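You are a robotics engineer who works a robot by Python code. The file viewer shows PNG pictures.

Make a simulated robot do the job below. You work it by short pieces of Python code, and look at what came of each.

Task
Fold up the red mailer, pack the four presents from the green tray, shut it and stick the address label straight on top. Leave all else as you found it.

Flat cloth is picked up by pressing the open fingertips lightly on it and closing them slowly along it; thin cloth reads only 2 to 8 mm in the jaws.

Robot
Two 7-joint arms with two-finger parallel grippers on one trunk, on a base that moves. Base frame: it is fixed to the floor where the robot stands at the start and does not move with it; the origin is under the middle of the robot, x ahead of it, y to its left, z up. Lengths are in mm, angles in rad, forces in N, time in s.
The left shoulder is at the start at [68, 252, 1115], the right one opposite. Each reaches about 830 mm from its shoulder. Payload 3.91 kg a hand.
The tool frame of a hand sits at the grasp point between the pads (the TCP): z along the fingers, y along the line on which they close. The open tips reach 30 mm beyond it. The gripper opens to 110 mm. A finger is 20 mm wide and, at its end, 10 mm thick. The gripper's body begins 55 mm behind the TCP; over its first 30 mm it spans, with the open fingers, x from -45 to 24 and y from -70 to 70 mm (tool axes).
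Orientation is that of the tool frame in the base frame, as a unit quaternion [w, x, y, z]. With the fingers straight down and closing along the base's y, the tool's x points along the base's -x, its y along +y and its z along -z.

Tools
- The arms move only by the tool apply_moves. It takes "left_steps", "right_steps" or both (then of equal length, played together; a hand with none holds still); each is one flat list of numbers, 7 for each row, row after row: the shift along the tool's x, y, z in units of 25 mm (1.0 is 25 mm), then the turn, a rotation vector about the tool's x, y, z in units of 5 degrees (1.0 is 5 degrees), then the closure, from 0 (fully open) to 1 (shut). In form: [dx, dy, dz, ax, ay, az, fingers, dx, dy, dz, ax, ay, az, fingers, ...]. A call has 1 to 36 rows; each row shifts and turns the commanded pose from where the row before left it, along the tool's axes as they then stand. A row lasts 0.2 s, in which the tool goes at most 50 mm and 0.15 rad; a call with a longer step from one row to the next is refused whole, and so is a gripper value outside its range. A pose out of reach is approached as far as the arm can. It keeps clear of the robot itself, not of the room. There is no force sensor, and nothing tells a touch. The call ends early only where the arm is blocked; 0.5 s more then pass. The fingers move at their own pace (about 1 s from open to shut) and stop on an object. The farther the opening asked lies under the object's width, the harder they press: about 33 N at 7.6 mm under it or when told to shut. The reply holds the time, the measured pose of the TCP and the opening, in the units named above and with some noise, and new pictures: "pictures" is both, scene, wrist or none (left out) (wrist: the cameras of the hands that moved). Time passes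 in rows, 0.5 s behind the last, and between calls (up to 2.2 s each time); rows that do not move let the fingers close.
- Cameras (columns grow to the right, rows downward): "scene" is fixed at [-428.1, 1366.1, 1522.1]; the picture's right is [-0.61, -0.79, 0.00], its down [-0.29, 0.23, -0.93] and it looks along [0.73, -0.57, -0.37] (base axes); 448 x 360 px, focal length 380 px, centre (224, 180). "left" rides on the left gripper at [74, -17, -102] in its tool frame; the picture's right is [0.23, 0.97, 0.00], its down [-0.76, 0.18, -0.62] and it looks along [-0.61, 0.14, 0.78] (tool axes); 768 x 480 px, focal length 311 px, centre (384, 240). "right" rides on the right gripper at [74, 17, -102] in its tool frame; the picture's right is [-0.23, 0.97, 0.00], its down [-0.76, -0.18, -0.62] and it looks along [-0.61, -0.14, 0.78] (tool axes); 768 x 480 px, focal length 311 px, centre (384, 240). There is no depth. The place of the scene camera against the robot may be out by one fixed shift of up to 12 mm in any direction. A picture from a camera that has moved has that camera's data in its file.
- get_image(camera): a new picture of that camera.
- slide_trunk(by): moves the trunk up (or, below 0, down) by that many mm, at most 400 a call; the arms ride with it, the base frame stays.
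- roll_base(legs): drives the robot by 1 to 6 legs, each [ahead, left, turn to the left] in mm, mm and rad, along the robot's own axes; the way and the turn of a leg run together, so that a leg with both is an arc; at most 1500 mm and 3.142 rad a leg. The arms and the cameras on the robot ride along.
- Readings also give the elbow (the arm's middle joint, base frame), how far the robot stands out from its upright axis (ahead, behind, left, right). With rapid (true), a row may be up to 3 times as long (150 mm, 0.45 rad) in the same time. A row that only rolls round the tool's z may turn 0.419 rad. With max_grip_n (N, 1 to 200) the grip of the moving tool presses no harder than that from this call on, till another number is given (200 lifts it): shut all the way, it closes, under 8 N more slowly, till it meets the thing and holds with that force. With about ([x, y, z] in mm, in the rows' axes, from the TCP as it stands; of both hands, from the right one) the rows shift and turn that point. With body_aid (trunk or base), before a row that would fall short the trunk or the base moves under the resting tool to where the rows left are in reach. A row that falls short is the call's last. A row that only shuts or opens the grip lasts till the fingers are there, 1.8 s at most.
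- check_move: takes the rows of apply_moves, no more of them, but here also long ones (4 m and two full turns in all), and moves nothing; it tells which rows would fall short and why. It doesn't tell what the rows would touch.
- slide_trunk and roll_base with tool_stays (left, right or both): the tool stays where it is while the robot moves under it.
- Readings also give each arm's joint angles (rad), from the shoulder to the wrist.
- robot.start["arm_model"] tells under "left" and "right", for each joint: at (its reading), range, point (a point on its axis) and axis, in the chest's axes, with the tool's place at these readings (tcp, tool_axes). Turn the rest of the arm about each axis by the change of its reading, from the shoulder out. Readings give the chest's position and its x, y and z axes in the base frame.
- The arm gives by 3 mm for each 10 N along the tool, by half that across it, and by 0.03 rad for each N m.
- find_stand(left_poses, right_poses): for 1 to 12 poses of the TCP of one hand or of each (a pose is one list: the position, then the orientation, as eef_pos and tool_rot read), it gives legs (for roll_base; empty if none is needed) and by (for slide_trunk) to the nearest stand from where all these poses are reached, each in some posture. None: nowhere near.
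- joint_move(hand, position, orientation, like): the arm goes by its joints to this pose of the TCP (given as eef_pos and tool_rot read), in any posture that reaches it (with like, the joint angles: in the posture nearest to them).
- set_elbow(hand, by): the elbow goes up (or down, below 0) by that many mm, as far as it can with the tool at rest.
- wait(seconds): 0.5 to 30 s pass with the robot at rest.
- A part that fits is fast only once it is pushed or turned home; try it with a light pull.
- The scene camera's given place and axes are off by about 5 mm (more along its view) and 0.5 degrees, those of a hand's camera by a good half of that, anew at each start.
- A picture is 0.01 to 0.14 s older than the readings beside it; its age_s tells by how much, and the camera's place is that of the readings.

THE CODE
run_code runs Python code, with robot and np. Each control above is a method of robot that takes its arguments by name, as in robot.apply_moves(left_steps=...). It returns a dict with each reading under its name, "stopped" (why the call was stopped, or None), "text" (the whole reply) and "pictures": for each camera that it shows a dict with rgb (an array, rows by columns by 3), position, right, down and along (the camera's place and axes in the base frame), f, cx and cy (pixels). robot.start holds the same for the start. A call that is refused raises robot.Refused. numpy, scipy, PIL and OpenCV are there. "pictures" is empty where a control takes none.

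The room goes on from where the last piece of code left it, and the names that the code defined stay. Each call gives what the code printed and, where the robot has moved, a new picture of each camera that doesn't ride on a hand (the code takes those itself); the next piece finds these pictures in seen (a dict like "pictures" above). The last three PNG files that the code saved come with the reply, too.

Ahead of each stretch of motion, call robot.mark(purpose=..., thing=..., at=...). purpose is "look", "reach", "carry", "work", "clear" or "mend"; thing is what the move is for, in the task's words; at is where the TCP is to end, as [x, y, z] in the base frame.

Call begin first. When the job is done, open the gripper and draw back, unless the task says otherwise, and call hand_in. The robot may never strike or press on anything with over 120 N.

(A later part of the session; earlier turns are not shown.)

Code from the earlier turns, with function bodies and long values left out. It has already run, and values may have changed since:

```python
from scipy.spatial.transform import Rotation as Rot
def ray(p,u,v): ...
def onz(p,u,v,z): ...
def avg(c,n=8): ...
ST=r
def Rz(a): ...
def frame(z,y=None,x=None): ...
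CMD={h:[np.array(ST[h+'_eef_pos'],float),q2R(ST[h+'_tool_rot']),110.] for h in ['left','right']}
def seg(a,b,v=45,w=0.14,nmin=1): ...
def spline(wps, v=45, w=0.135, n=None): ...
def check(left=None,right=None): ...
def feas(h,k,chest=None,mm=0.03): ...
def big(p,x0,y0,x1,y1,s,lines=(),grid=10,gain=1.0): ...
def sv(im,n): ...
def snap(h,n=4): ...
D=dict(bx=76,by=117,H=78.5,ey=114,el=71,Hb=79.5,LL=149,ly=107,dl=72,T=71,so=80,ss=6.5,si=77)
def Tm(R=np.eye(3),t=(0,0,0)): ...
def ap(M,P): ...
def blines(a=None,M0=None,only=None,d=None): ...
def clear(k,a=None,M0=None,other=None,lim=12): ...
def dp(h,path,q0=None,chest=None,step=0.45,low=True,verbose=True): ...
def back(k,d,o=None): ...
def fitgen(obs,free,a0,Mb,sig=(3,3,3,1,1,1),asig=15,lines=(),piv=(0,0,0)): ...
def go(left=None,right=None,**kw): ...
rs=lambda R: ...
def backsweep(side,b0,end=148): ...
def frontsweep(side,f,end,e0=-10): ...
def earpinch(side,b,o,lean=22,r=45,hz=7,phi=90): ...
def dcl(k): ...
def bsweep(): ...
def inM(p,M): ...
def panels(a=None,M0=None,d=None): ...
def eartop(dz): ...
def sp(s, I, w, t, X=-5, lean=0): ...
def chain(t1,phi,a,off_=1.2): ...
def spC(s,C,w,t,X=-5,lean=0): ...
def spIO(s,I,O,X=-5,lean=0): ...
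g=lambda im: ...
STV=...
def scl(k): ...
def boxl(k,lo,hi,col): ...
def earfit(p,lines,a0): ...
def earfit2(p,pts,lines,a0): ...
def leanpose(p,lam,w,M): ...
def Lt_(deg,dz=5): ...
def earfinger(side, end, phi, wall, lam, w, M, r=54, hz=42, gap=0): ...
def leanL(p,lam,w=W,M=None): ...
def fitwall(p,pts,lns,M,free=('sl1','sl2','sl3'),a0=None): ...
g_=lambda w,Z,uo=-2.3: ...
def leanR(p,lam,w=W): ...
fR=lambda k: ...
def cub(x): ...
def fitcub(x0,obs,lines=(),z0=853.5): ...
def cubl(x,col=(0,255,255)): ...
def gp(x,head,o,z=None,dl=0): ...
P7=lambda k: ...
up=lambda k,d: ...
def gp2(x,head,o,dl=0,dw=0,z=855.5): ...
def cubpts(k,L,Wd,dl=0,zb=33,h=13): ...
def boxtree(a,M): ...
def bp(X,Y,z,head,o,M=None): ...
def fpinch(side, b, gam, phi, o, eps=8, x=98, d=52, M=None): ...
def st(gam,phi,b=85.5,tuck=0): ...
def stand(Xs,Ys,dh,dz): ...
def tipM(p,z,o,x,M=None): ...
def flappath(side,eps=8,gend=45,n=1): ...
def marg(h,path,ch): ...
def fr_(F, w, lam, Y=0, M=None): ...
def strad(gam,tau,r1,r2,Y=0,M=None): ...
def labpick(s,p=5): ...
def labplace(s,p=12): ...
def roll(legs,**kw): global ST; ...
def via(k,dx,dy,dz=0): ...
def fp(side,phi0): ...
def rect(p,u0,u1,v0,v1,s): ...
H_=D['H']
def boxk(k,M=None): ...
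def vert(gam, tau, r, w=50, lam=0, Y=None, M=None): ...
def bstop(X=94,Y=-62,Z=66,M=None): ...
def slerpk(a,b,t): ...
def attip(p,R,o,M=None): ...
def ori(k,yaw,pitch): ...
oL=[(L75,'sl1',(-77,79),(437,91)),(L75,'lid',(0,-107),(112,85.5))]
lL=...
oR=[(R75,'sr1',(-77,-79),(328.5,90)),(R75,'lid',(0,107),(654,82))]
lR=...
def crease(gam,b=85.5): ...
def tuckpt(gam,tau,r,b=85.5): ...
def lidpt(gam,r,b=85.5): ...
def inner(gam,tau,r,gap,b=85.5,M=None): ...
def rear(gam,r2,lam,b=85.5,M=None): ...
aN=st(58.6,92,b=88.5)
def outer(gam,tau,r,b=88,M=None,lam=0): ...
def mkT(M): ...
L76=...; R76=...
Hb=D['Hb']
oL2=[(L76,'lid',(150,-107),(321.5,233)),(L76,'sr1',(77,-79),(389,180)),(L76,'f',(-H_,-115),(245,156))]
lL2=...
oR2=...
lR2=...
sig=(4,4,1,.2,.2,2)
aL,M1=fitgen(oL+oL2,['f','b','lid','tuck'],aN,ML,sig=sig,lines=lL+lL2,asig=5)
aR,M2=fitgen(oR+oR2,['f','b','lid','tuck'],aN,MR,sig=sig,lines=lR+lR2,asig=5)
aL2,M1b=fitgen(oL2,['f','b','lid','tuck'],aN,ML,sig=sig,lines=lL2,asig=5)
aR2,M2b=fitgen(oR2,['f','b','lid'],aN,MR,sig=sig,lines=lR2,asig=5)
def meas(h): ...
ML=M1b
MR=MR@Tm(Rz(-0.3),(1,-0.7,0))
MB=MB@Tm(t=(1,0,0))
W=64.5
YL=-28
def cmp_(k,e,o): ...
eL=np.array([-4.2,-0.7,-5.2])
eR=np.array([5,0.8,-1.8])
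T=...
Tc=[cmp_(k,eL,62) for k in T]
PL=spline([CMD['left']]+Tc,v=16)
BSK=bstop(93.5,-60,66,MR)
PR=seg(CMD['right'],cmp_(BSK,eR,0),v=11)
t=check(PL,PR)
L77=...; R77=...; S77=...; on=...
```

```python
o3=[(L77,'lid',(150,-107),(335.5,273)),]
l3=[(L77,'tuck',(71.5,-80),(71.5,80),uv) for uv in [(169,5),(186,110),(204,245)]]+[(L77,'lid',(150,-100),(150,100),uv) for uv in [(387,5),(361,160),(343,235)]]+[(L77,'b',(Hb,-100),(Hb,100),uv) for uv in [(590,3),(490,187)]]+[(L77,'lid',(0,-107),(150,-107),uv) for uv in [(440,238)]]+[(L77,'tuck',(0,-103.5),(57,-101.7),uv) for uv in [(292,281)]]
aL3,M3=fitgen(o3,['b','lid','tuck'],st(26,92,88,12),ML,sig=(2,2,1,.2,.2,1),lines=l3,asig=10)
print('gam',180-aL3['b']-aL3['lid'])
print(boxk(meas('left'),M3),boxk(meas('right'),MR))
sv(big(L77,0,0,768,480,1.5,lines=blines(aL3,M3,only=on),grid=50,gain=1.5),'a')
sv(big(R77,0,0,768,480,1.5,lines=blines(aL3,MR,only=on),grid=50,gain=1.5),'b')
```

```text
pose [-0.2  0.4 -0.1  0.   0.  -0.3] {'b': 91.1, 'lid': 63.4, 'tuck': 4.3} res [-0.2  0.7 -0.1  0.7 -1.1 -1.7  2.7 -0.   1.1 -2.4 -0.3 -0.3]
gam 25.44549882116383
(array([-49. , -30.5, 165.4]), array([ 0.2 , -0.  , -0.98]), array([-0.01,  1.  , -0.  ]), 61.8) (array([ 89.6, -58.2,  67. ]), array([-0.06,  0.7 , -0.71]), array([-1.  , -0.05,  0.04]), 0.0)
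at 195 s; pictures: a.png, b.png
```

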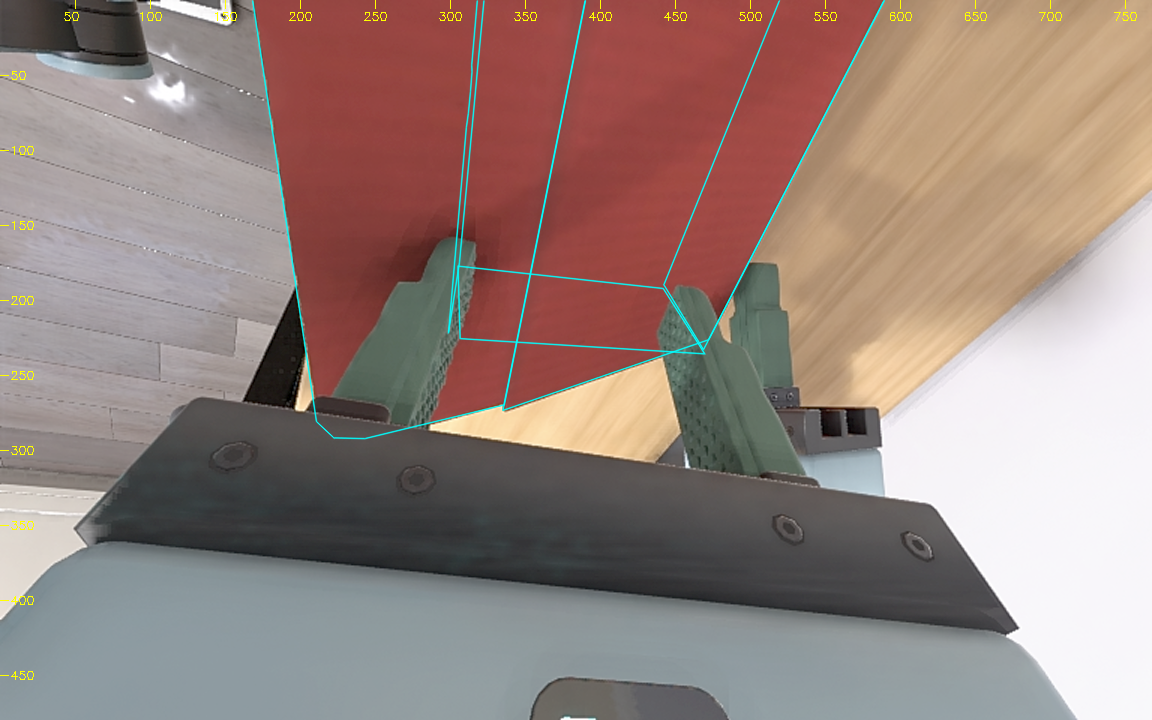

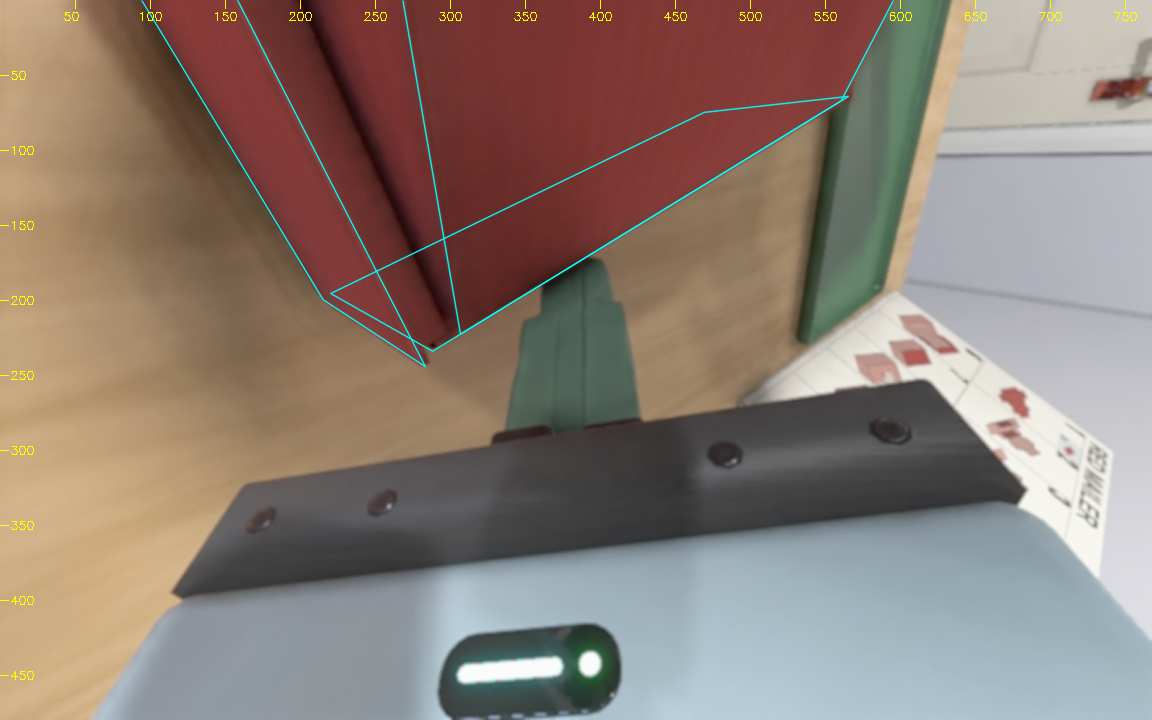

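```python
ML=M3
def tpinch(gam,tau,o,b=90.5,r=49,ytip=84,eps=0,M=None):
    # left hand pinches the tuck's left edge; camera toward the crease
    _,F=panels({'b':b,'lid':180-b-gam,'tuck':tau},ML if M is None else M);E=F['tuck'];e=np.radians(eps)
    R=E[:3,:3]@frame([np.sin(e),-np.cos(e),0],x=[-1,0,0])
    return [ap(E,[r,ytip,0])-30*R[:,2],R,o]
for eps in (-10,0,10,20):
    print('eps',eps)
    for gam,tau in ((50,1),(35,1),(38,50),(34,102),(24,100)):
        k=tpinch(gam,tau,0,eps=eps);print(gam,tau,boxk(k,ML)[0],feas('left',k))
```

```text
eps -10
50 1 [-53.   84.  230.7] d=412 psi -20..136 best m=0.57 psi=20 q=[ 1.16  0.33 -0.15  1.94 -1.48  1.38  1.86] elb=[276. 803. 881.]
35 1 [-87.9  84.  192.2] d=374 psi -20..140 best m=0.42 psi=108 q=[-0.72  2.14  0.99  2.09  0.51  0.46  0.01] elb=[ 206.  954. 1167.]
38 50 [-90.5  84.  160.9] d=378 psi -28..140 best m=0.44 psi=4 q=[ 0.79  0.09  0.05  2.07 -1.56  1.44  0.6 ] elb=[210. 707. 806.]
34 102 [-67.1  84.  117.2] d=446 psi -28..136 best m=0.72 psi=24 q=[ 0.82  0.34 -0.2   1.79 -1.15  1.19 -0.75] elb=[190. 780. 824.]
24 100 [-73.3  84.   92.3] d=457 psi -28..136 best m=0.76 psi=28 q=[ 0.8   0.38 -0.26  1.75 -1.07  1.18 -1.  ] elb=[180. 788. 825.]
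eps 0
50 1 [-53.   84.  230.7] d=438 psi -24..136 best m=0.68 psi=24 q=[ 1.15  0.37 -0.21  1.83 -1.25  1.3   1.68] elb=[270. 813. 883.]
35 1 [-87.9  84.  192.2] d=408 psi -20..140 best m=0.56 psi=16 q=[ 0.97  0.27 -0.08  1.95 -1.35  1.4   1.42] elb=[240. 773. 841.]
38 50 [-90.5  84.  160.9] d=412 psi -20..140 best m=0.58 psi=16 q=[ 0.9   0.26 -0.08  1.94 -1.35  1.41  0.53] elb=[222. 766. 829.]
34 102 [-67.1  84.  117.2] d=447 psi -20..136 best m=0.72 psi=28 q=[ 0.92  0.4  -0.25  1.79 -1.22  1.27 -0.65] elb=[209. 803. 843.]
24 100 [-73.3  84.   92.3] d=450 psi -20..136 best m=0.73 psi=32 q=[ 0.88  0.44 -0.3   1.78 -1.17  1.22 -0.88] elb=[194. 812. 842.]
eps 10
50 1 [-53.   84.  230.7] d=466 psi -24..132 best m=0.80 psi=36 q=[ 1.21  0.49 -0.4   1.71 -0.9   1.18  1.42] elb=[262. 844. 904.]
35 1 [-87.9  84.  192.2] d=443 psi -20..136 best m=0.70 psi=32 q=[ 1.06  0.46 -0.31  1.81 -0.99  1.26  1.18] elb=[235. 828. 872.]
38 50 [-90.5  84.  160.9] d=447 psi -12..136 best m=0.72 psi=40 q=[ 1.1   0.55 -0.43  1.79 -0.99  1.26  0.34] elb=[231. 853. 891.]
34 102 [-67.1  84.  117.2] d=451 psi -12..136 best m=0.74 psi=40 q=[ 1.08  0.55 -0.43  1.78 -1.17  1.24 -0.61] elb=[226. 850. 885.]
24 100 [-73.3  84.   92.3] d=446 psi -12..136 best m=0.72 psi=36 q=[ 0.98  0.5  -0.37  1.8  -1.25  1.28 -0.76] elb=[212. 832. 864.]
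eps 20
50 1 [-53.   84.  230.7] d=493 psi -24..132 best m=0.93 psi=72 q=[ 1.59  0.75 -1.12  1.58 -0.11  1.07  0.8 ] elb=[ 266.  910. 1004.]
35 1 [-87.9  84.  192.2] d=477 psi -16..132 best m=0.85 psi=60 q=[ 1.34  0.7  -0.84  1.66 -0.42  1.15  0.73] elb=[246. 893. 949.]
38 50 [-90.5  84.  160.9] d=480 psi 0..132 best m=0.87 psi=80 q=[ 1.7   0.82 -1.3   1.64 -0.34  1.13 -0.15] elb=[ 259.  923. 1032.]
34 102 [-67.1  84.  117.2] d=456 psi 0..132 best m=0.76 psi=52 q=[ 1.28  0.66 -0.66  1.75 -1.11  1.23 -0.58] elb=[245. 884. 936.]
24 100 [-73.3  84.   92.3] d=445 psi -4..132 best m=0.71 psi=44 q=[ 1.13  0.59 -0.51  1.8  -1.27  1.29 -0.68] elb=[230. 861. 899.]
at 195 s; pictures: none, as the robot has not moved
```

```python
def tpinch(h,gam,tau,o,b=90.5,r=42,ytip=85,eps=0,cam=-1,M=None):
    # r: finger middle where it crosses the dust flap's plane; cam -1: toward the crease
    s=1 if h=='left' else -1
    _,F=panels({'b':b,'lid':180-b-gam,'tuck':tau},(ML if s>0 else MR) if M is None else M);E=F['tuck'];e=np.radians(eps)
    R=E[:3,:3]@frame([np.sin(e),-s*np.cos(e),0],x=[cam,0,0])
    return [ap(E,[r+(108-ytip)*np.tan(e),s*ytip,0])-30*R[:,2],R,o]
for h in ('right','left'):
  for cam in (-1,1):
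    for eps in (0,8,16):
        P=[tpinch(h,gam,tau,0,eps=eps,cam=cam) for gam,tau in ((45,1),(42,25),(39,50),(36,75),(33,100),(22,97))]
        print(h,cam,eps);res=dp(h,[P[0]]+spline(P),np.array(ST[h+'_joint angles']))
```

```text
right -1 0
right jumps 0 min margin 0.35 at 0 psi 100..112 q0 [ 2.44  0.94 -2.21  1.85  0.5   0.83  0.24] qN [ 1.84  0.99 -1.77  1.78  0.16  0.8  -1.82] elb [ 518.  -24. 1175.] [ 514.  -32. 1060.]
right -1 8
right jumps 0 min margin 0.40 at 0 psi 100..112 q0 [ 2.35  0.9  -2.17  1.75  0.52  1.    0.21] qN [ 1.91  0.99 -1.8   1.79 -0.02  0.77 -1.64] elb [ 530.  -10. 1161.] [ 517.  -31. 1075.]
right -1 16
right jumps 0 min margin 0.54 at 0 psi 96..108 q0 [ 2.21  0.87 -2.03  1.66  0.47  1.14  0.25] qN [ 1.9   0.98 -1.69  1.8  -0.3   0.78 -1.37] elb [ 540.    2. 1133.] [ 518.  -30. 1074.]
right 1 0
right jumps 0 min margin 0.08 at 0 psi 64..76 q0 [ 1.59  0.98 -1.09  1.85  2.78 -0.8   0.96] qN [ 1.22  0.91 -0.94  1.78  2.65 -0.87 -1.3 ] elb [ 503.  -36. 1031.] [472. -30. 957.]
right 1 8
right jumps 0 min margin 0.10 at 0 psi 60..68 q0 [ 1.44  0.88 -0.91  1.75  2.76 -0.96  0.95] qN [ 1.23  0.88 -0.86  1.79  2.41 -0.94 -1.08] elb [505. -14. 994.] [476. -23. 955.]
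right 1 16
right jumps 0 min margin 0.12 at 0 psi 60..68 q0 [ 1.35  0.76 -0.78  1.66  2.74 -1.12  0.95] qN [ 1.3   0.88 -0.89  1.8   2.28 -1.   -0.94] elb [505.  15. 962.] [487. -19. 968.]
left -1 0
left jumps 0 min margin 0.39 at 0 psi 100..112 q0 [ 2.42  0.88 -2.18  1.86  0.54  0.78  0.22] qN [ 1.86  0.92 -1.8   1.79  0.2   0.74 -1.85] elb [ 242.  937. 1176.] [ 235.  942. 1060.]
left -1 8
left jumps 0 min margin 0.42 at 0 psi 100..112 q0 [ 2.34  0.84 -2.14  1.76  0.55  0.95  0.19] qN [ 1.93  0.92 -1.81  1.8   0.    0.71 -1.65] elb [ 259.  931. 1162.] [ 238.  943. 1076.]
left -1 16
left jumps 0 min margin 0.55 at 0 psi 96..108 q0 [ 2.2   0.81 -2.02  1.67  0.5   1.09  0.22] qN [ 1.92  0.92 -1.71  1.8  -0.3   0.72 -1.35] elb [ 273.  927. 1134.] [ 240.  943. 1075.]
left 1 0
left jumps 0 min margin 0.20 at 0 psi 44..72 q0 [ 1.55  0.9  -1.03  1.86  2.66 -0.76  1.05] qN [ 0.95  0.59 -0.47  1.79  2.13 -1.07 -0.94] elb [ 223.  936. 1015.] [189. 852. 870.]
left 1 8
left jumps 0 min margin 0.12 at 0 psi 44..68 q0 [ 1.48  0.83 -0.97  1.76  2.74 -0.9   0.96] qN [ 1.01  0.6  -0.48  1.8   2.02 -1.15 -0.82] elb [235. 922. 994.] [203. 857. 880.]
left 1 16
left jumps 0 min margin 0.14 at 0 psi 44..60 q0 [ 1.39  0.71 -0.83  1.67  2.73 -1.06  0.95] qN [ 1.08  0.59 -0.49  1.8   1.92 -1.24 -0.72] elb [250. 898. 962.] [218. 860. 890.]
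at 195 s; pictures: none, as the robot has not moved
```

```python
W=62;eL=np.array([-2.5,-1.2,-3.5])
def onlid(gam,s,lam,b=90.5,Y=None,M=None):
    l=np.radians(lam);return fr_(lidpt(gam,s,b)+9*np.array([np.cos(l),np.sin(l)]),W,lam,YL if Y is None else Y,ML if M is None else M)
K=[onlid(33,0,11),onlid(40,35,10),onlid(46,75,10)]
PL=spline([CMD['left']]+[cmp_(k,eL,62) for k in K],v=20)
print(len(PL),clear(K[-1],st(46,92,90.5),ML,other=meas('right'),lim=30),feas('left',K[-1]))
t=check(PL)
if 'every row' in t:
    robot.mark(purpose='mend',thing='red mailer lid',at=[float(x) for x in K[-1][0]])
    r=go(PL)
    L78=snap('left',4);R78=snap('right',4);S78=avg('scene',6)
    a=st(46,92,90.5,1)
    sv(big(L78,0,0,768,480,1.5,lines=blines(a,ML,only=on),grid=50,gain=1.5),'a')
    sv(big(R78,0,0,768,480,1.5,lines=blines(a,MR,only=on),grid=50,gain=1.5),'b')
    sv(big(S78,150,110,300,240,7,grid=10,gain=1.4),'c')
```

```text
7 lid/fing 0, lid/BODY 27, tuck/BODY 24, other 29 d=598 psi 40..160 best m=0.33 psi=96 q=[ 2.26 -0.07 -1.58  0.94 -1.55  1.57  2.57] elb=[ 425.  686. 1175.]
every row is in reach
left [ 707.1  517.9 1022.9] err [-1.1 -1.  -1.4] rot err [-0.2 -0.5  0.3] open 61.7 q [ 2.31 -0.06 -1.68  0.95  1.69 -1.51 -0.56] elbow [423.1, 685.3, 1189.8]
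right [753.3 477.9 938.8] err [ 0.8  0.5 -1.4] rot err [-0.1 -0.   0.2] open 0.0 q [ 2.06  0.43 -1.71  1.    2.4  -1.16  0.32] elbow [579.9, 144.0, 1107.6]
t 197.3 chest [158.2, 396.1, 1124.1] stopped None
>> left joints allow a turn about the tool's z of: [2.443, -3.665]
at 197 s; pictures: scene, a.png, b.png, c.png
```

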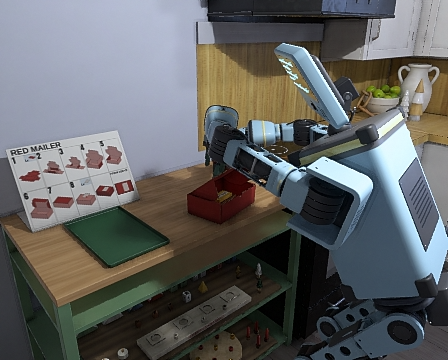

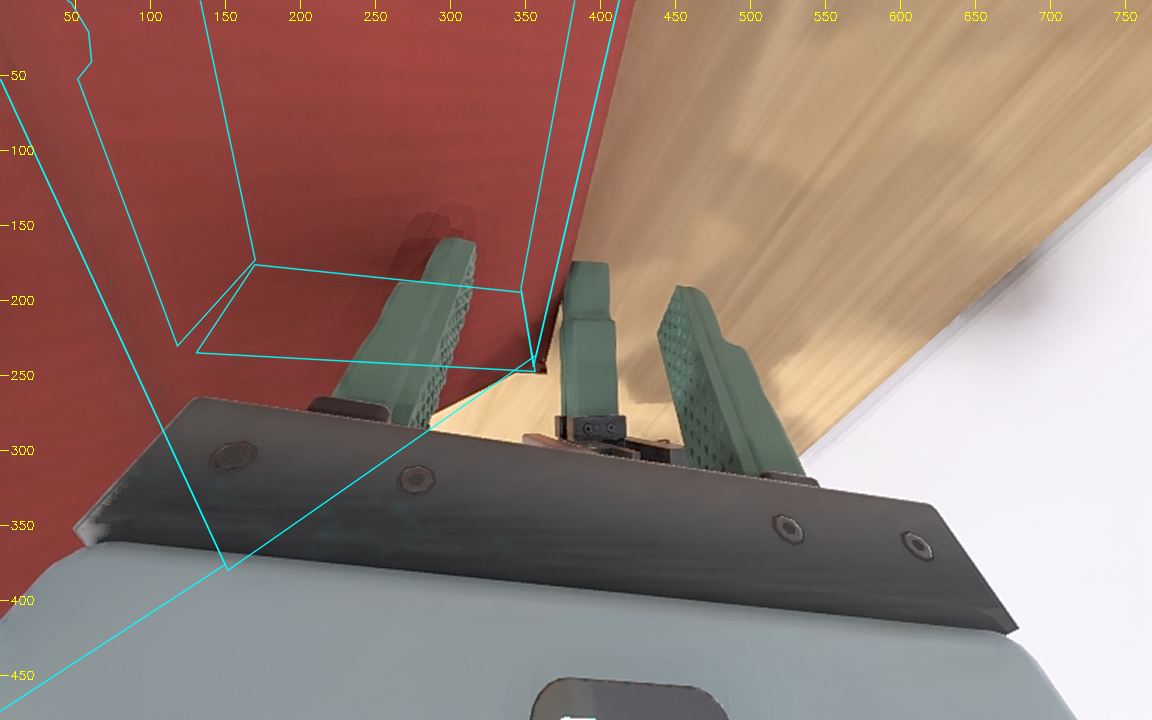

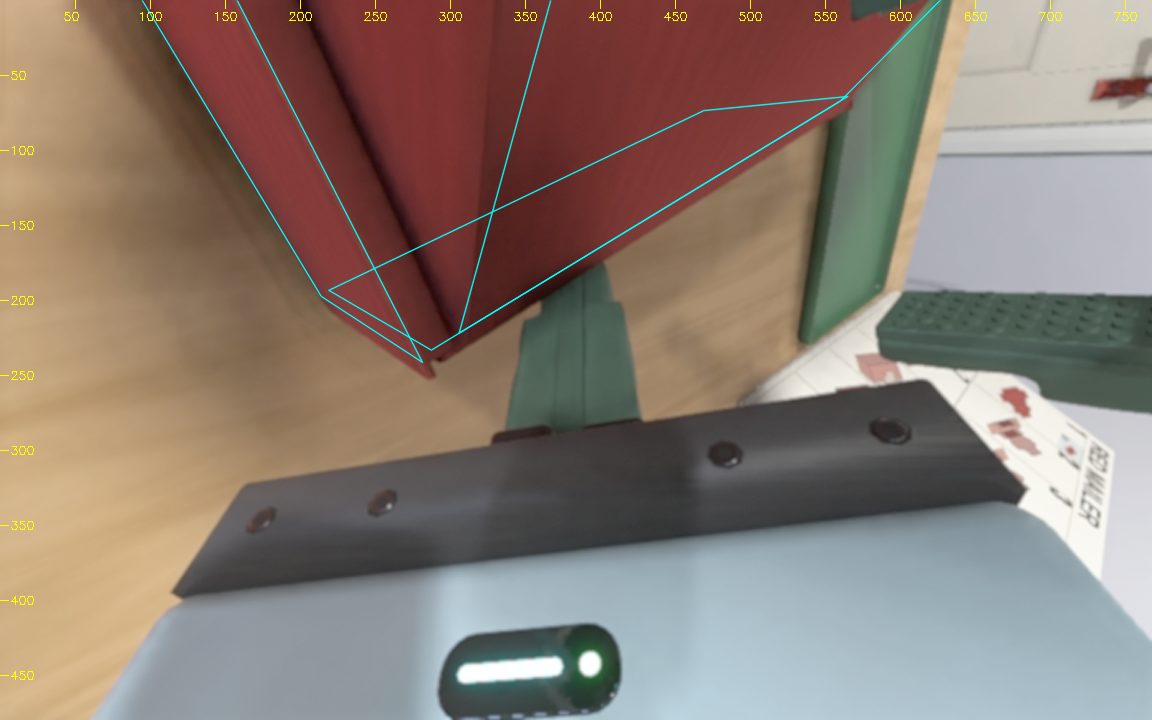

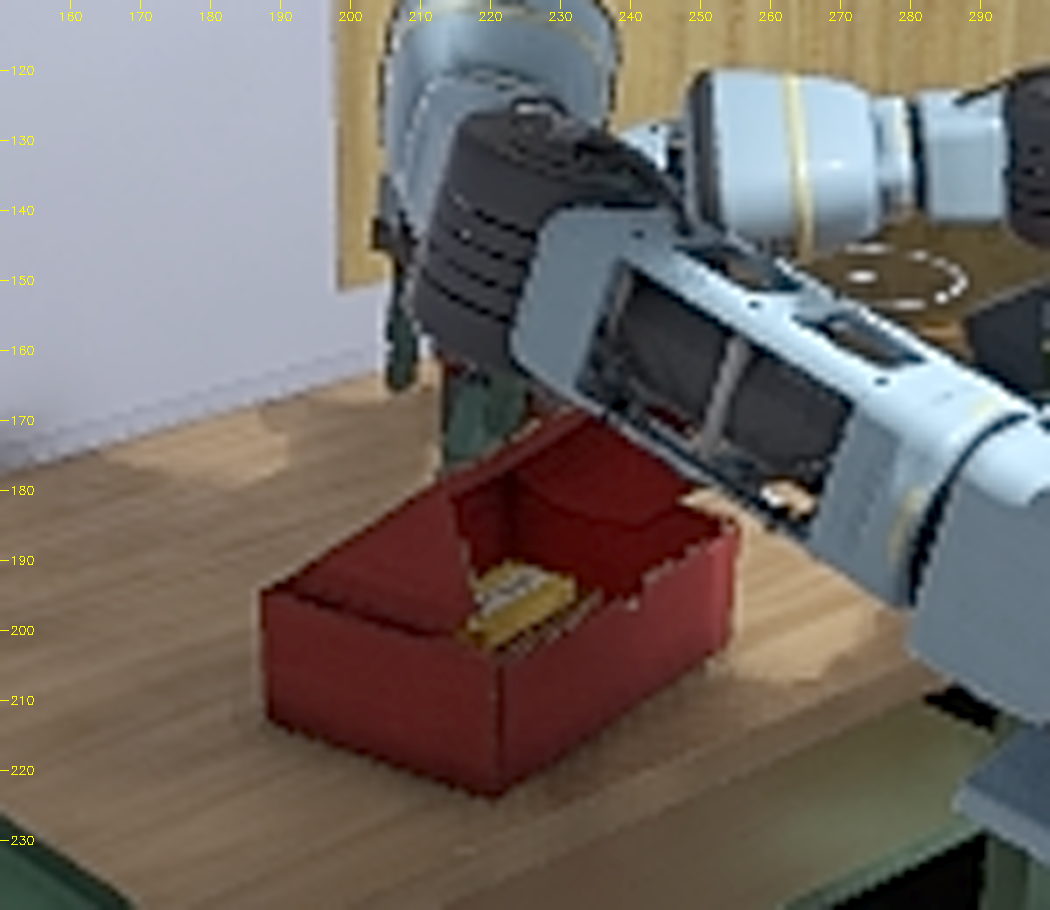

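```python
sv(big(R78,200,0,620,270,2.8,grid=20,gain=1.7),'a')
sv(big(L78,0,0,440,360,2.7,grid=20,gain=1.6),'b')
```

```text
at 197 s; pictures: a.png, b.png
```

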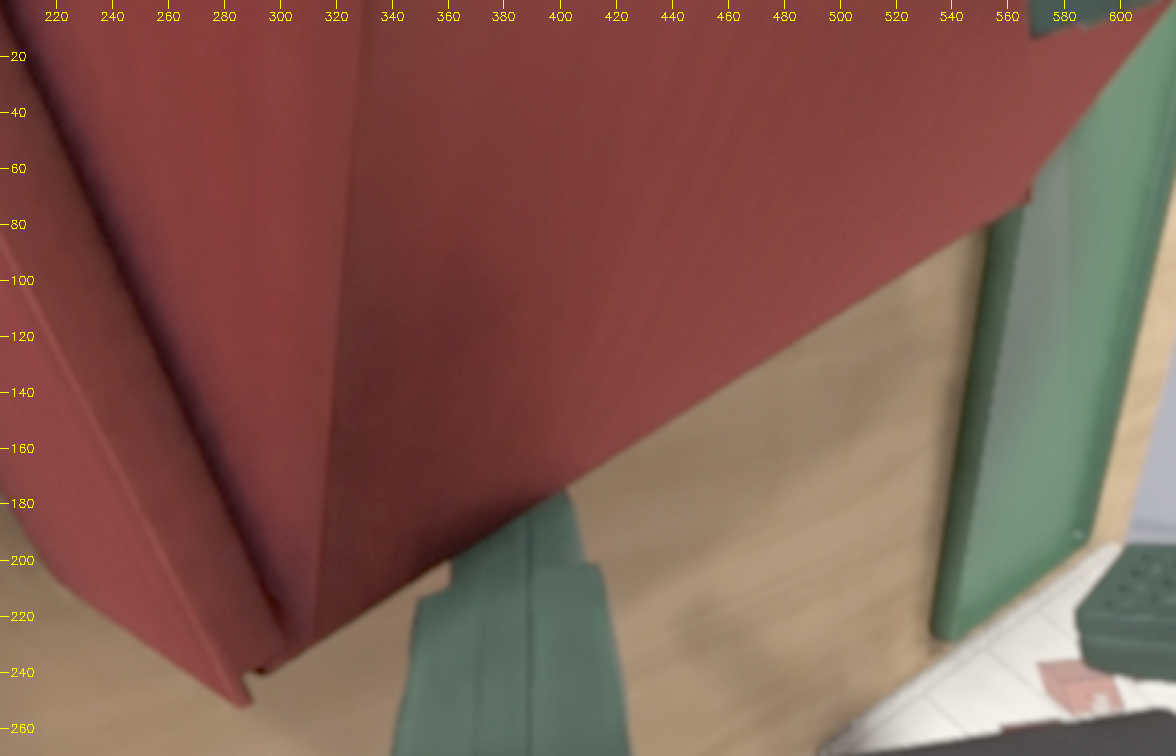

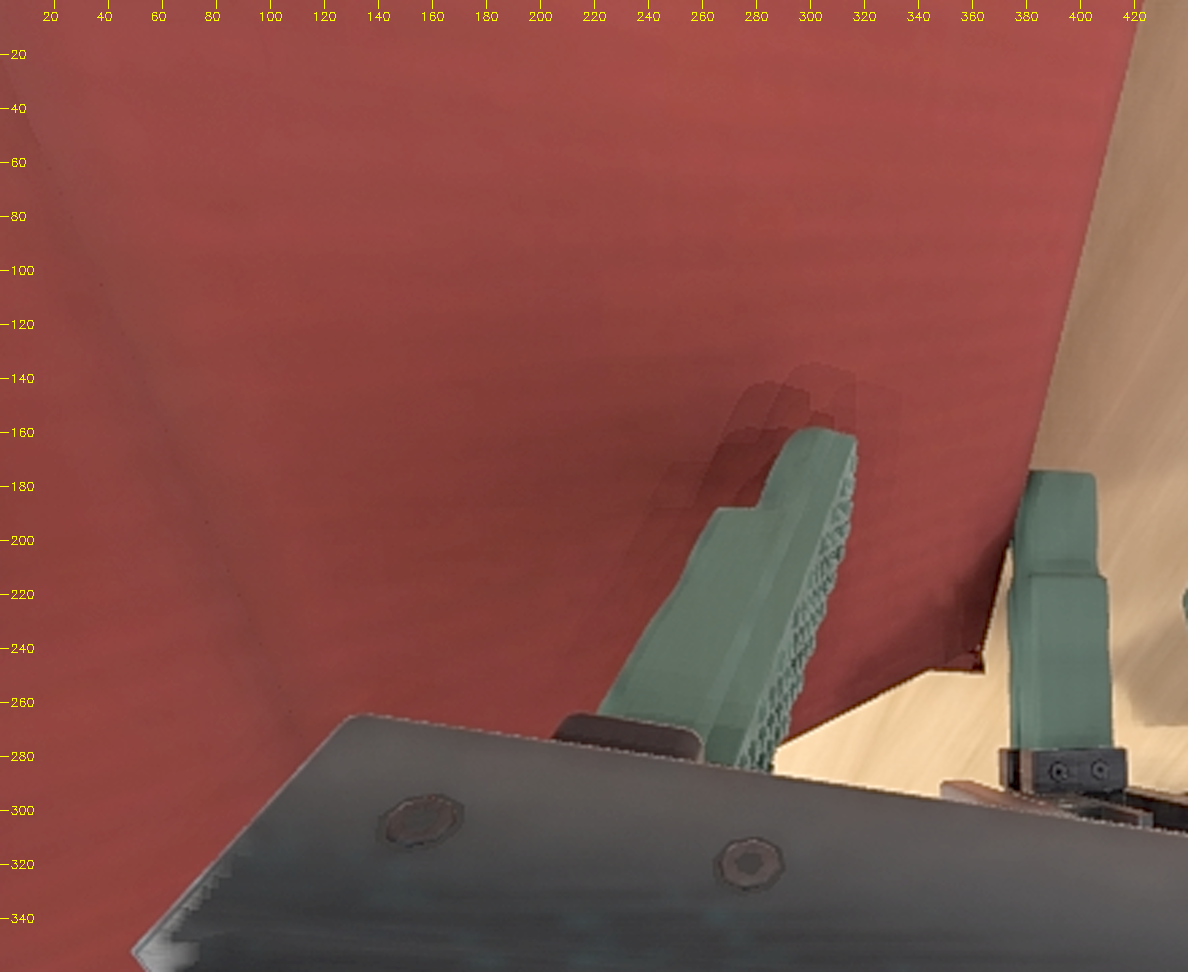

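```python
oL4=[(L78,'sr1',(77,-79.5),(364,248.5))]
lL4=[(L78,'lid',(150,-100),(150,100),uv) for uv in [(14,50),(75,190),(108,270)]]+[(L78,'b',(Hb,-100),(Hb,100),uv) for uv in [(421,5),(380,172),(363,238)]]+[(L78,'lid',(0,-107.5),(150,-107.5),uv) for uv in [(290,275),(340,249.5)]]
oR4=[(R78,'sr1',(77,-79.5),(287,251)),(R78,'sl1',(77,79),(567,72))]
lR4=[(R78,'b',(Hb,-100),(Hb,100),uv) for uv in [(320,223),(420,163),(555,77)]]+[(R78,'sr1',(-77,-79.5),(77,-79.5),uv) for uv in [(202,88),(270,217)]]+[(R78,'lid',(0,-107.5),(150,-107.5),uv) for uv in [(330,3),(314,210)]]+[(R78,'lid',(0,107.5),(150,107.5),uv) for uv in [(616,5),(575,55)]]
a0=st(37,92,91,1)
aL4,M4=fitgen(oL4,['b','lid'],a0,ML@Tm(t=(3,0,0)),sig=(3,3,1,.2,.2,1.5),lines=lL4,asig=5)
aR4,M5=fitgen(oR4,['b','lid'],a0,MR@Tm(t=(3,0,0)),sig=(3,3,1,.2,.2,1.5),lines=lR4,asig=5)
a6,M6=fitgen(oL4+oR4,['b','lid'],a0,MB@Tm(t=(3,0,0)),sig=(3,3,1,.2,.2,1.5),lines=lL4+lR4,asig=5)
for a_ in (aL4,aR4,a6): print('gam',round(180-a_['b']-a_['lid'],1))
for M in (M4,M5,M6): print(M[:3,3].round(1),np.degrees(np.arctan2(M[1,0],M[0,0])).round(2))
k=meas('left')
for uv in [(317,163),(295,158),(281,187.5),(266,187.5)]:
    o,d=ray(L78,*uv);o=k[1].T@(o-k[0]);d=k[1].T@d;print(uv,(o+d*(10-o[0])/d[0]).round(1))
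print(boxk(meas('left'),M4),boxk(meas('right'),M5))
```

```text
pose [ 2.8 -0.1 -0.6 -0.   0.  -0.1] {'b': 90.9, 'lid': 50.6} res [-0.5 -0.4  0.6  0.5 -0.5 -0.7  0.  -0.4  0.2  0. ]
pose [ 1.   0.   0.1 -0.  -0.   0. ] {'b': 90.5, 'lid': 50.6} res [ 0.2  0.  -0.2 -0.4 -1.7  0.8  0.1  1.2 -0.2 -0.1  2.6 -0.2 -0.3]
pose [ 1.6 -0.2 -0.4  0.   0.  -0.1] {'b': 90.6, 'lid': 50.5} res [ 0.6 -0.5  0.1 -0.9 -1.1  0.4  1.5  0.8 -0.7 -0.8 -1.  -1.8  1.9  1.
 -0.7  1.3  0.1  1.9  0.2  0.2  3.  -0.  -0. ]
gam 38.5
gam 39.0
gam 38.9
[646.9 529.8 850.2] 16.35
[646.4 529.5 851.6] 16.91
[646.5 530.1 851. ] 16.79
(317, 163) [ 10.  -31.2  28.7]
(295, 158) [ 10.  -40.7  29.1]
(281, 187.5) [ 10.  -40.2   3.3]
(266, 187.5) [ 10.  -45.    1.4]
(array([ 59.5, -28.2, 143.4]), array([ 0.18, -0.  , -0.98]), array([-0.01,  1.  , -0.01]), 61.7) (array([ 85.3, -59.2,  66.2]), array([-0.06,  0.7 , -0.71]), array([-1.  , -0.04,  0.04]), 0.0)
at 197 s; pictures: none, as the robot has not moved
```

```python
ML,MR,MB=M4,M5,M6
aN=st(39,92,90.6,1)
kR=CMD['right'];eR=np.array([0.8,0.5,-1.4])
def tp_(gam,tau,o,ytip=85.5,eps=0): return tpinch('right',gam,tau,o,b=90.5,r=52,ytip=ytip,eps=eps,cam=1)
for eps in (-8,0,8,14):
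    P0=tp_(39,1,26,eps=eps);Ppre=back(P0,34)
    Q1=attip([96,-92,98],kR[1],2,MR)
    Q2=attip([60,-150,130],slerpk(kR,P0,0.3),12,MR)
    Q3=attip([-35,-150,185],slerpk(kR,P0,0.85),24,MR)
    PR=spline([kR,Q1,Q2,Q3,Ppre],v=40)
    roll_=[tp_(g_,t_,0,eps=eps) for g_,t_ in ((39,1),(44,6),(46,16),(46,30),(46,45),(46,60),(46,75),(46,90),(46,102))]
    full=PR+seg(Ppre,P0)+spline(roll_)
    print('eps',eps,len(PR));check(right=full)
    dp('right',full,np.array(ST['right_joint angles']))
print([clear(k,aN,MR,other=meas('left'),lim=20) for k in PR])
print([scl(k) for k in roll_])
```

```text
eps -8 9
every row is in reach
right jumps 0 min margin 0.14 at 22 psi 64..88 q0 [ 2.03  0.45 -1.53  0.93  2.28 -1.29  0.34] qN [ 1.21  0.89 -0.85  1.8   2.72 -0.79 -0.95] elb [ 581.  137. 1103.] [476. -25. 955.]
eps 0 9
every row is in reach
right jumps 0 min margin 0.27 at 22 psi 60..88 q0 [ 2.03  0.45 -1.53  0.93  2.28 -1.29  0.34] qN [ 1.29  0.88 -0.87  1.77  2.59 -0.89 -0.81] elb [ 581.  137. 1103.] [488. -20. 967.]
eps 8 10
every row is in reach
right jumps 0 min margin 0.25 at 9 psi 60..92 q0 [ 2.06  0.45 -1.61  0.93  2.35 -1.26  0.32] qN [ 1.32  0.83 -0.82  1.73  2.42 -1.03 -0.65] elb [ 582.  138. 1110.] [498.  -6. 967.]
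eps 14 10
every row is in reach
right jumps 0 min margin 0.16 at 9 psi 56..92 q0 [ 2.06  0.45 -1.61  0.93  2.35 -1.26  0.32] qN [ 1.34  0.78 -0.76  1.7   2.31 -1.16 -0.56] elb [ 582.  138. 1110.] [505.   9. 963.]
['b/fing 13, lid/fing 13, dr/fing 19, other 36', 'other 59', 'other 92', 'other 104', 'other 98', 'other 92', 'other 85', 'other 79', 'other 65', 'tuck/fing 19, other 54']
['stove wrist 83', 'stove wrist 90', 'stove wrist 97', 'stove wrist 101', 'stove wrist 93', 'stove wrist 87', 'stove wrist 84', 'stove wrist 85', 'stove wrist 89']
at 197 s; pictures: scene
```

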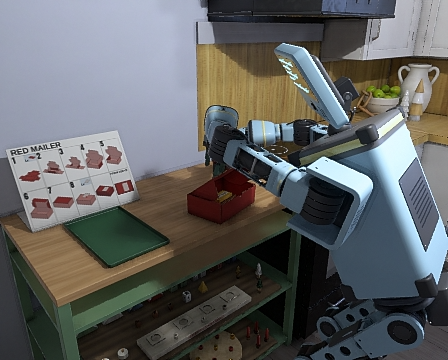

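```python
print(STV.min(0),STV.max(0))
P0=tp_(39,1,26);Ppre=back(P0,34)
Q1=attip([96,-92,98],kR[1],2,MR)
Q2=attip([60,-150,130],slerpk(kR,P0,0.3),12,MR)
Q3=attip([-35,-150,185],slerpk(kR,P0,0.85),24,MR)
PR=spline([kR,Q1,Q2,Q3,cmp_(Ppre,eR,26)],v=38)
print([clear(k,aN,MR,other=meas('left'),lim=20) for k in PR])
t=check(right=PR)
if 'every row' in t:
    robot.mark(purpose='reach',thing='red mailer tuck flap',at=[float(x) for x in Ppre[0]])
    r=go(right=PR)
    R79=snap('right',4);L79=snap('left',3)
    sv(big(R79,0,0,768,480,1.5,lines=blines(aN,MR,only=['lid','tuck','f','dr','sr1']),grid=50,gain=1.5),'a')
    sv(big(L79,0,0,768,480,1.2,lines=blines(aN,ML,only=['lid','tuck','b','sr1']),grid=50,gain=1.5),'b')
    print(boxk(meas('right'),MR),boxk(Ppre,MR))
```

```text
[560.  60. 870.] [928.    148.416 907.   ]
['b/fing 12, lid/fing 12, dr/fing 19, other 36', 'other 55', 'other 90', 'other 104', 'other 97', 'other 90', 'other 83', 'other 76', 'other 66', 'other 58']
every row is in reach
left [ 707.4  517.4 1022.5] err [-0.8 -1.5 -1.8] rot err [-0.2 -0.3  0.4] open 61.7 q [ 2.32 -0.07 -1.7   0.95  1.71 -1.5  -0.57] elbow [424.0, 683.1, 1192.0]
right [ 611.9  363.9 1057.4] err [ 0.8  2.1 -0.6] rot err [-0.  -0.2 -0.1] open 26.1 q [ 1.29  0.99 -0.73  1.89  2.6  -0.92  0.99] elbow [475.8, -51.4, 989.0]
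t 199.9 chest [158.5, 396.1, 1124.0] stopped None
>> right joints allow a turn about the tool's z of: [2.094, -4.538]
(array([ -81.4, -118. ,  205.9]), array([ 0.,  1., -0.]), array([-0.79,  0.  ,  0.61]), 26.1) (array([ -82. , -119.5,  205.2]), array([ 0.,  1., -0.]), array([-0.79, -0.  ,  0.62]), 26)
at 200 s; pictures: scene, a.png, b.png
```

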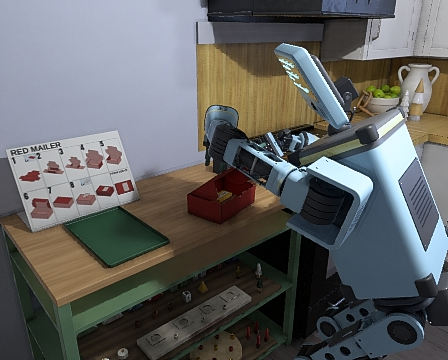

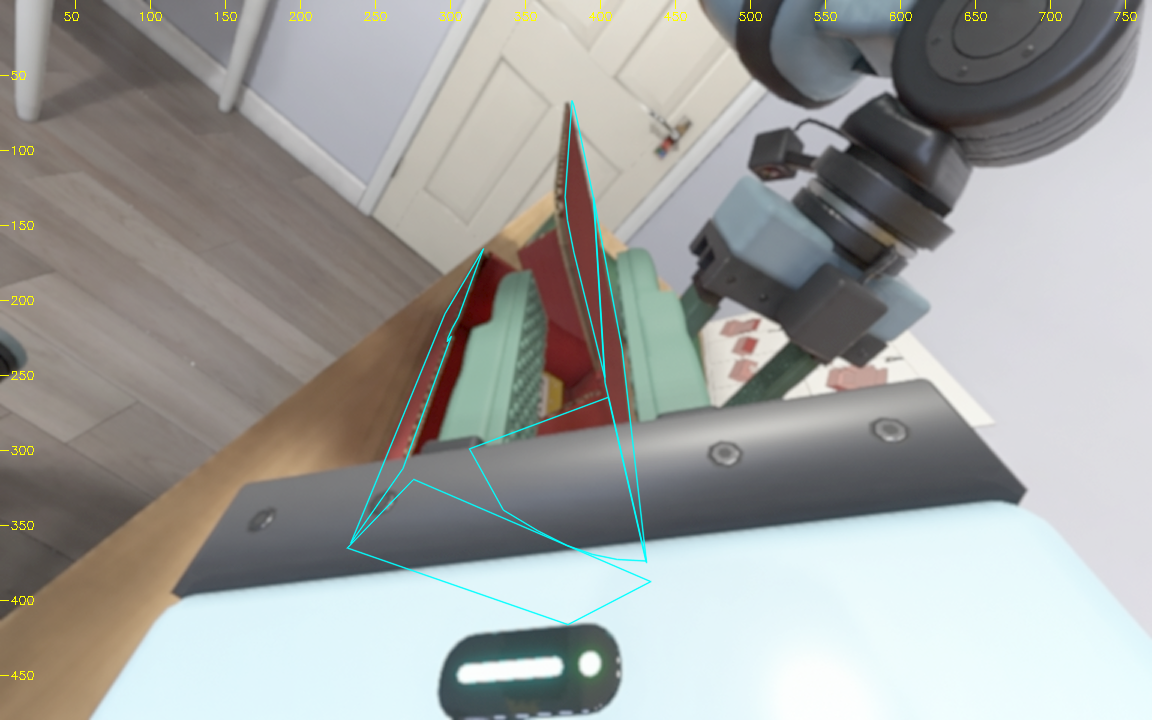

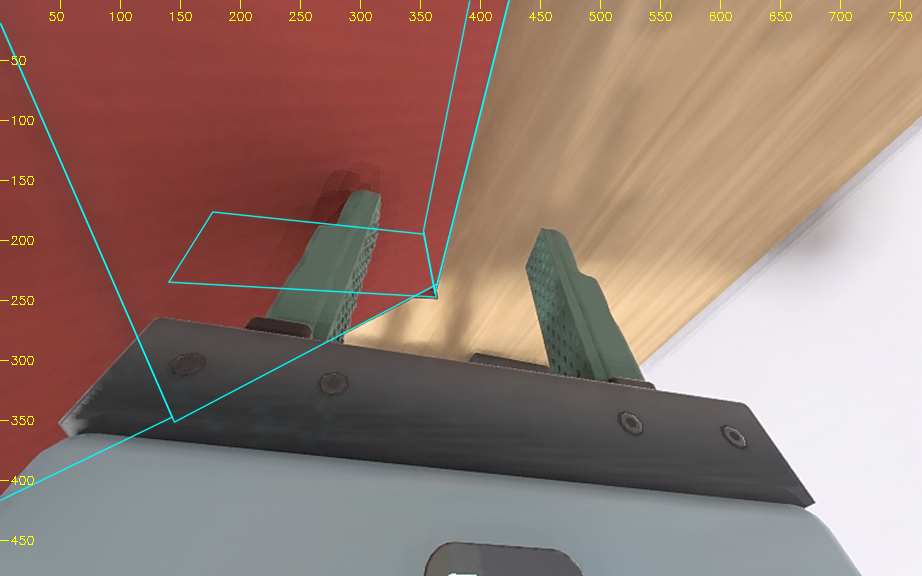

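```python
sv(np.hstack([big(R79,330,55,440,300,4,grid=20,gain=1.7),big(R79,330,55,440,300,4,lines=blines(aN,MR,only=['lid','tuck','dr']),grid=20,gain=1.7)]),'a')
```

```text
at 200 s; pictures: a.png
```

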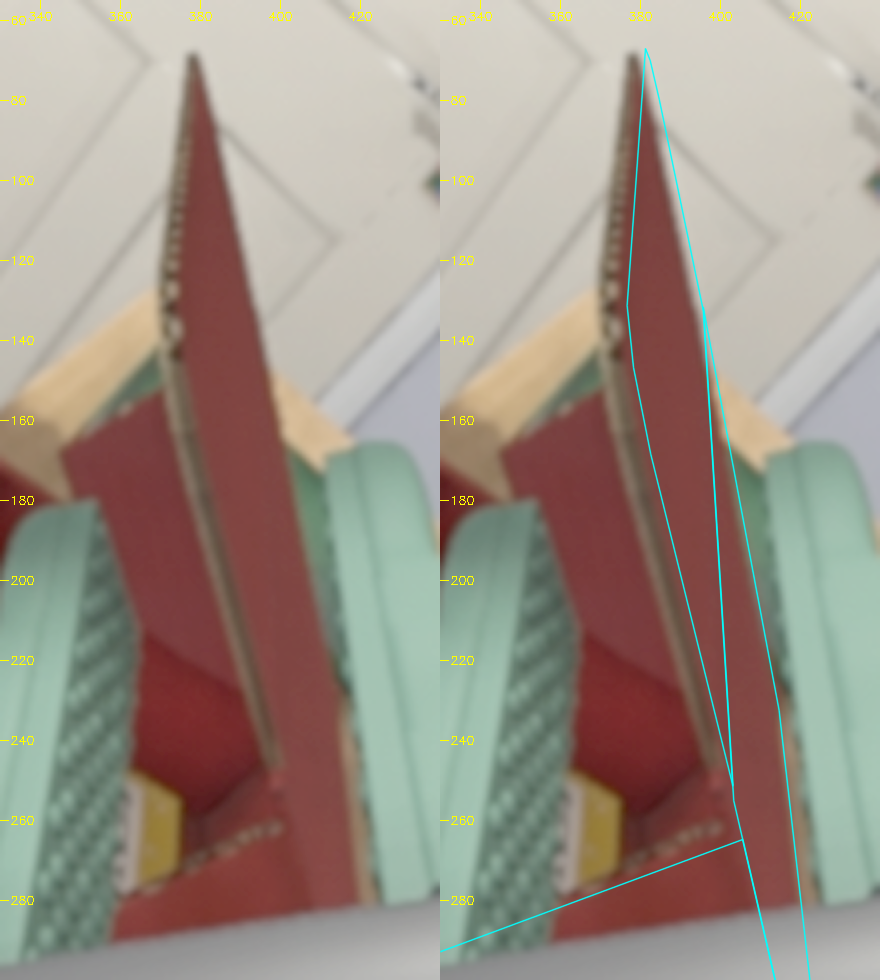

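```python
eR=np.array([0.8,2.0,-0.6])
P0=cmp_(tp_(38.4,1,0),eR,14)
PR=seg(CMD['right'],P0,v=18)+[[P0[0],P0[1],0]]
robot.mark(purpose='reach',thing='red mailer tuck flap',at=[float(x) for x in P0[0]])
r=go(right=PR)
print(ST['right_opening'])
if ST['right_opening']<4:
    roll_=[cmp_(tp_(g_,t_,0),eR,0) for g_,t_ in ((38.4,1),(43,5),(45.7,14),(46,30),(46,45),(46,60),(46,75),(46,90),(46,101))]
    PR=spline(roll_,v=14,w=0.13)
    t=check(right=PR);print(len(PR))
    R80=snap('right',3)
    sv(big(R80,250,40,550,320,3,lines=blines(st(38.4,92,90.6,1),MR,only=['lid','tuck','dr']),grid=20,gain=1.5),'a')
```

```text
left [ 705.3  516.7 1022.8] err [-2.9 -2.2 -1.5] rot err [-0.1 -0.4  0.2] open 61.7 q [ 2.32 -0.07 -1.7   0.95  1.71 -1.5  -0.57] elbow [423.0, 689.3, 1190.8]
right [ 600.8  393.8 1053.4] err [ 0.9  1.3 -2.3] rot err [0.1 0.1 0. ] open 1.9 q [ 1.28  0.91 -0.73  1.92  2.5  -0.86  1.04] elbow [481.2, -31.2, 973.3]
t 201.2 chest [157.8, 396.1, 1123.3] stopped None
>> right joints allow a turn about the tool's z of: [2.269, -4.538]
1.9
every row is in reach
14
at 201 s; pictures: scene, a.png
```

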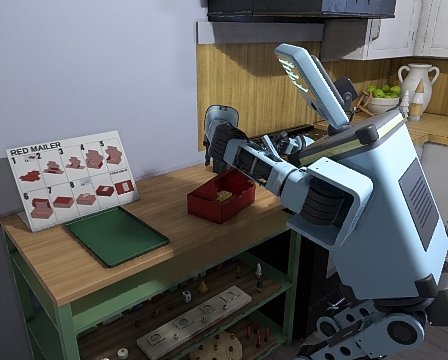

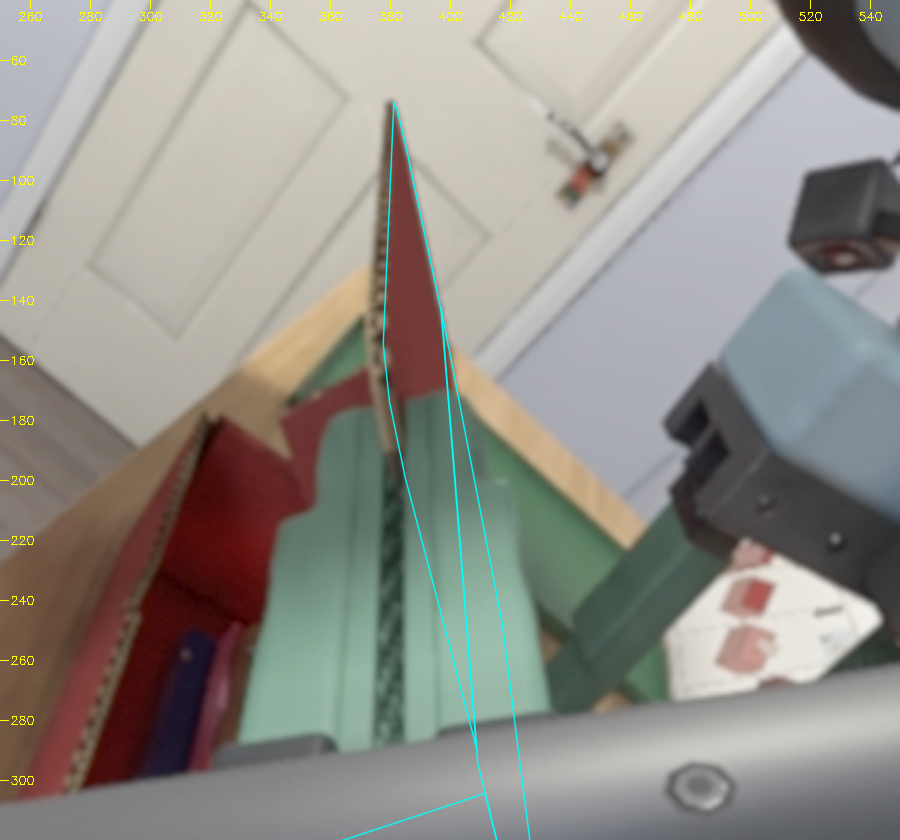

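```python
sv(big(L76,60,120,260,300,5,grid=20,gain=2.2),'a')
sv(big(L77,100,140,260,300,5,grid=20,gain=2.2),'b')
sv(big(S77,230,120,380,280,6,grid=10,gain=1.6),'c')
for c,uvs in ((L76,[(181,183),(150,232),(176,247)]),(L77,[(197,193),(163,263)])):
    for uv in uvs: print(uv,onz(c,*uv,907).round(),onz(c,*uv,850).round())
```

```text
(181, 183) [542. 318. 907.] [530. 277. 850.]
(150, 232) [520. 230. 907.] [504. 174. 850.]
(176, 247) [551. 215. 907.] [540. 157. 850.]
(197, 193) [519. 377. 907.] [514. 336. 850.]
(163, 263) [507. 293. 907.] [498. 231. 850.]
at 201 s; pictures: a.png, b.png, c.png
```

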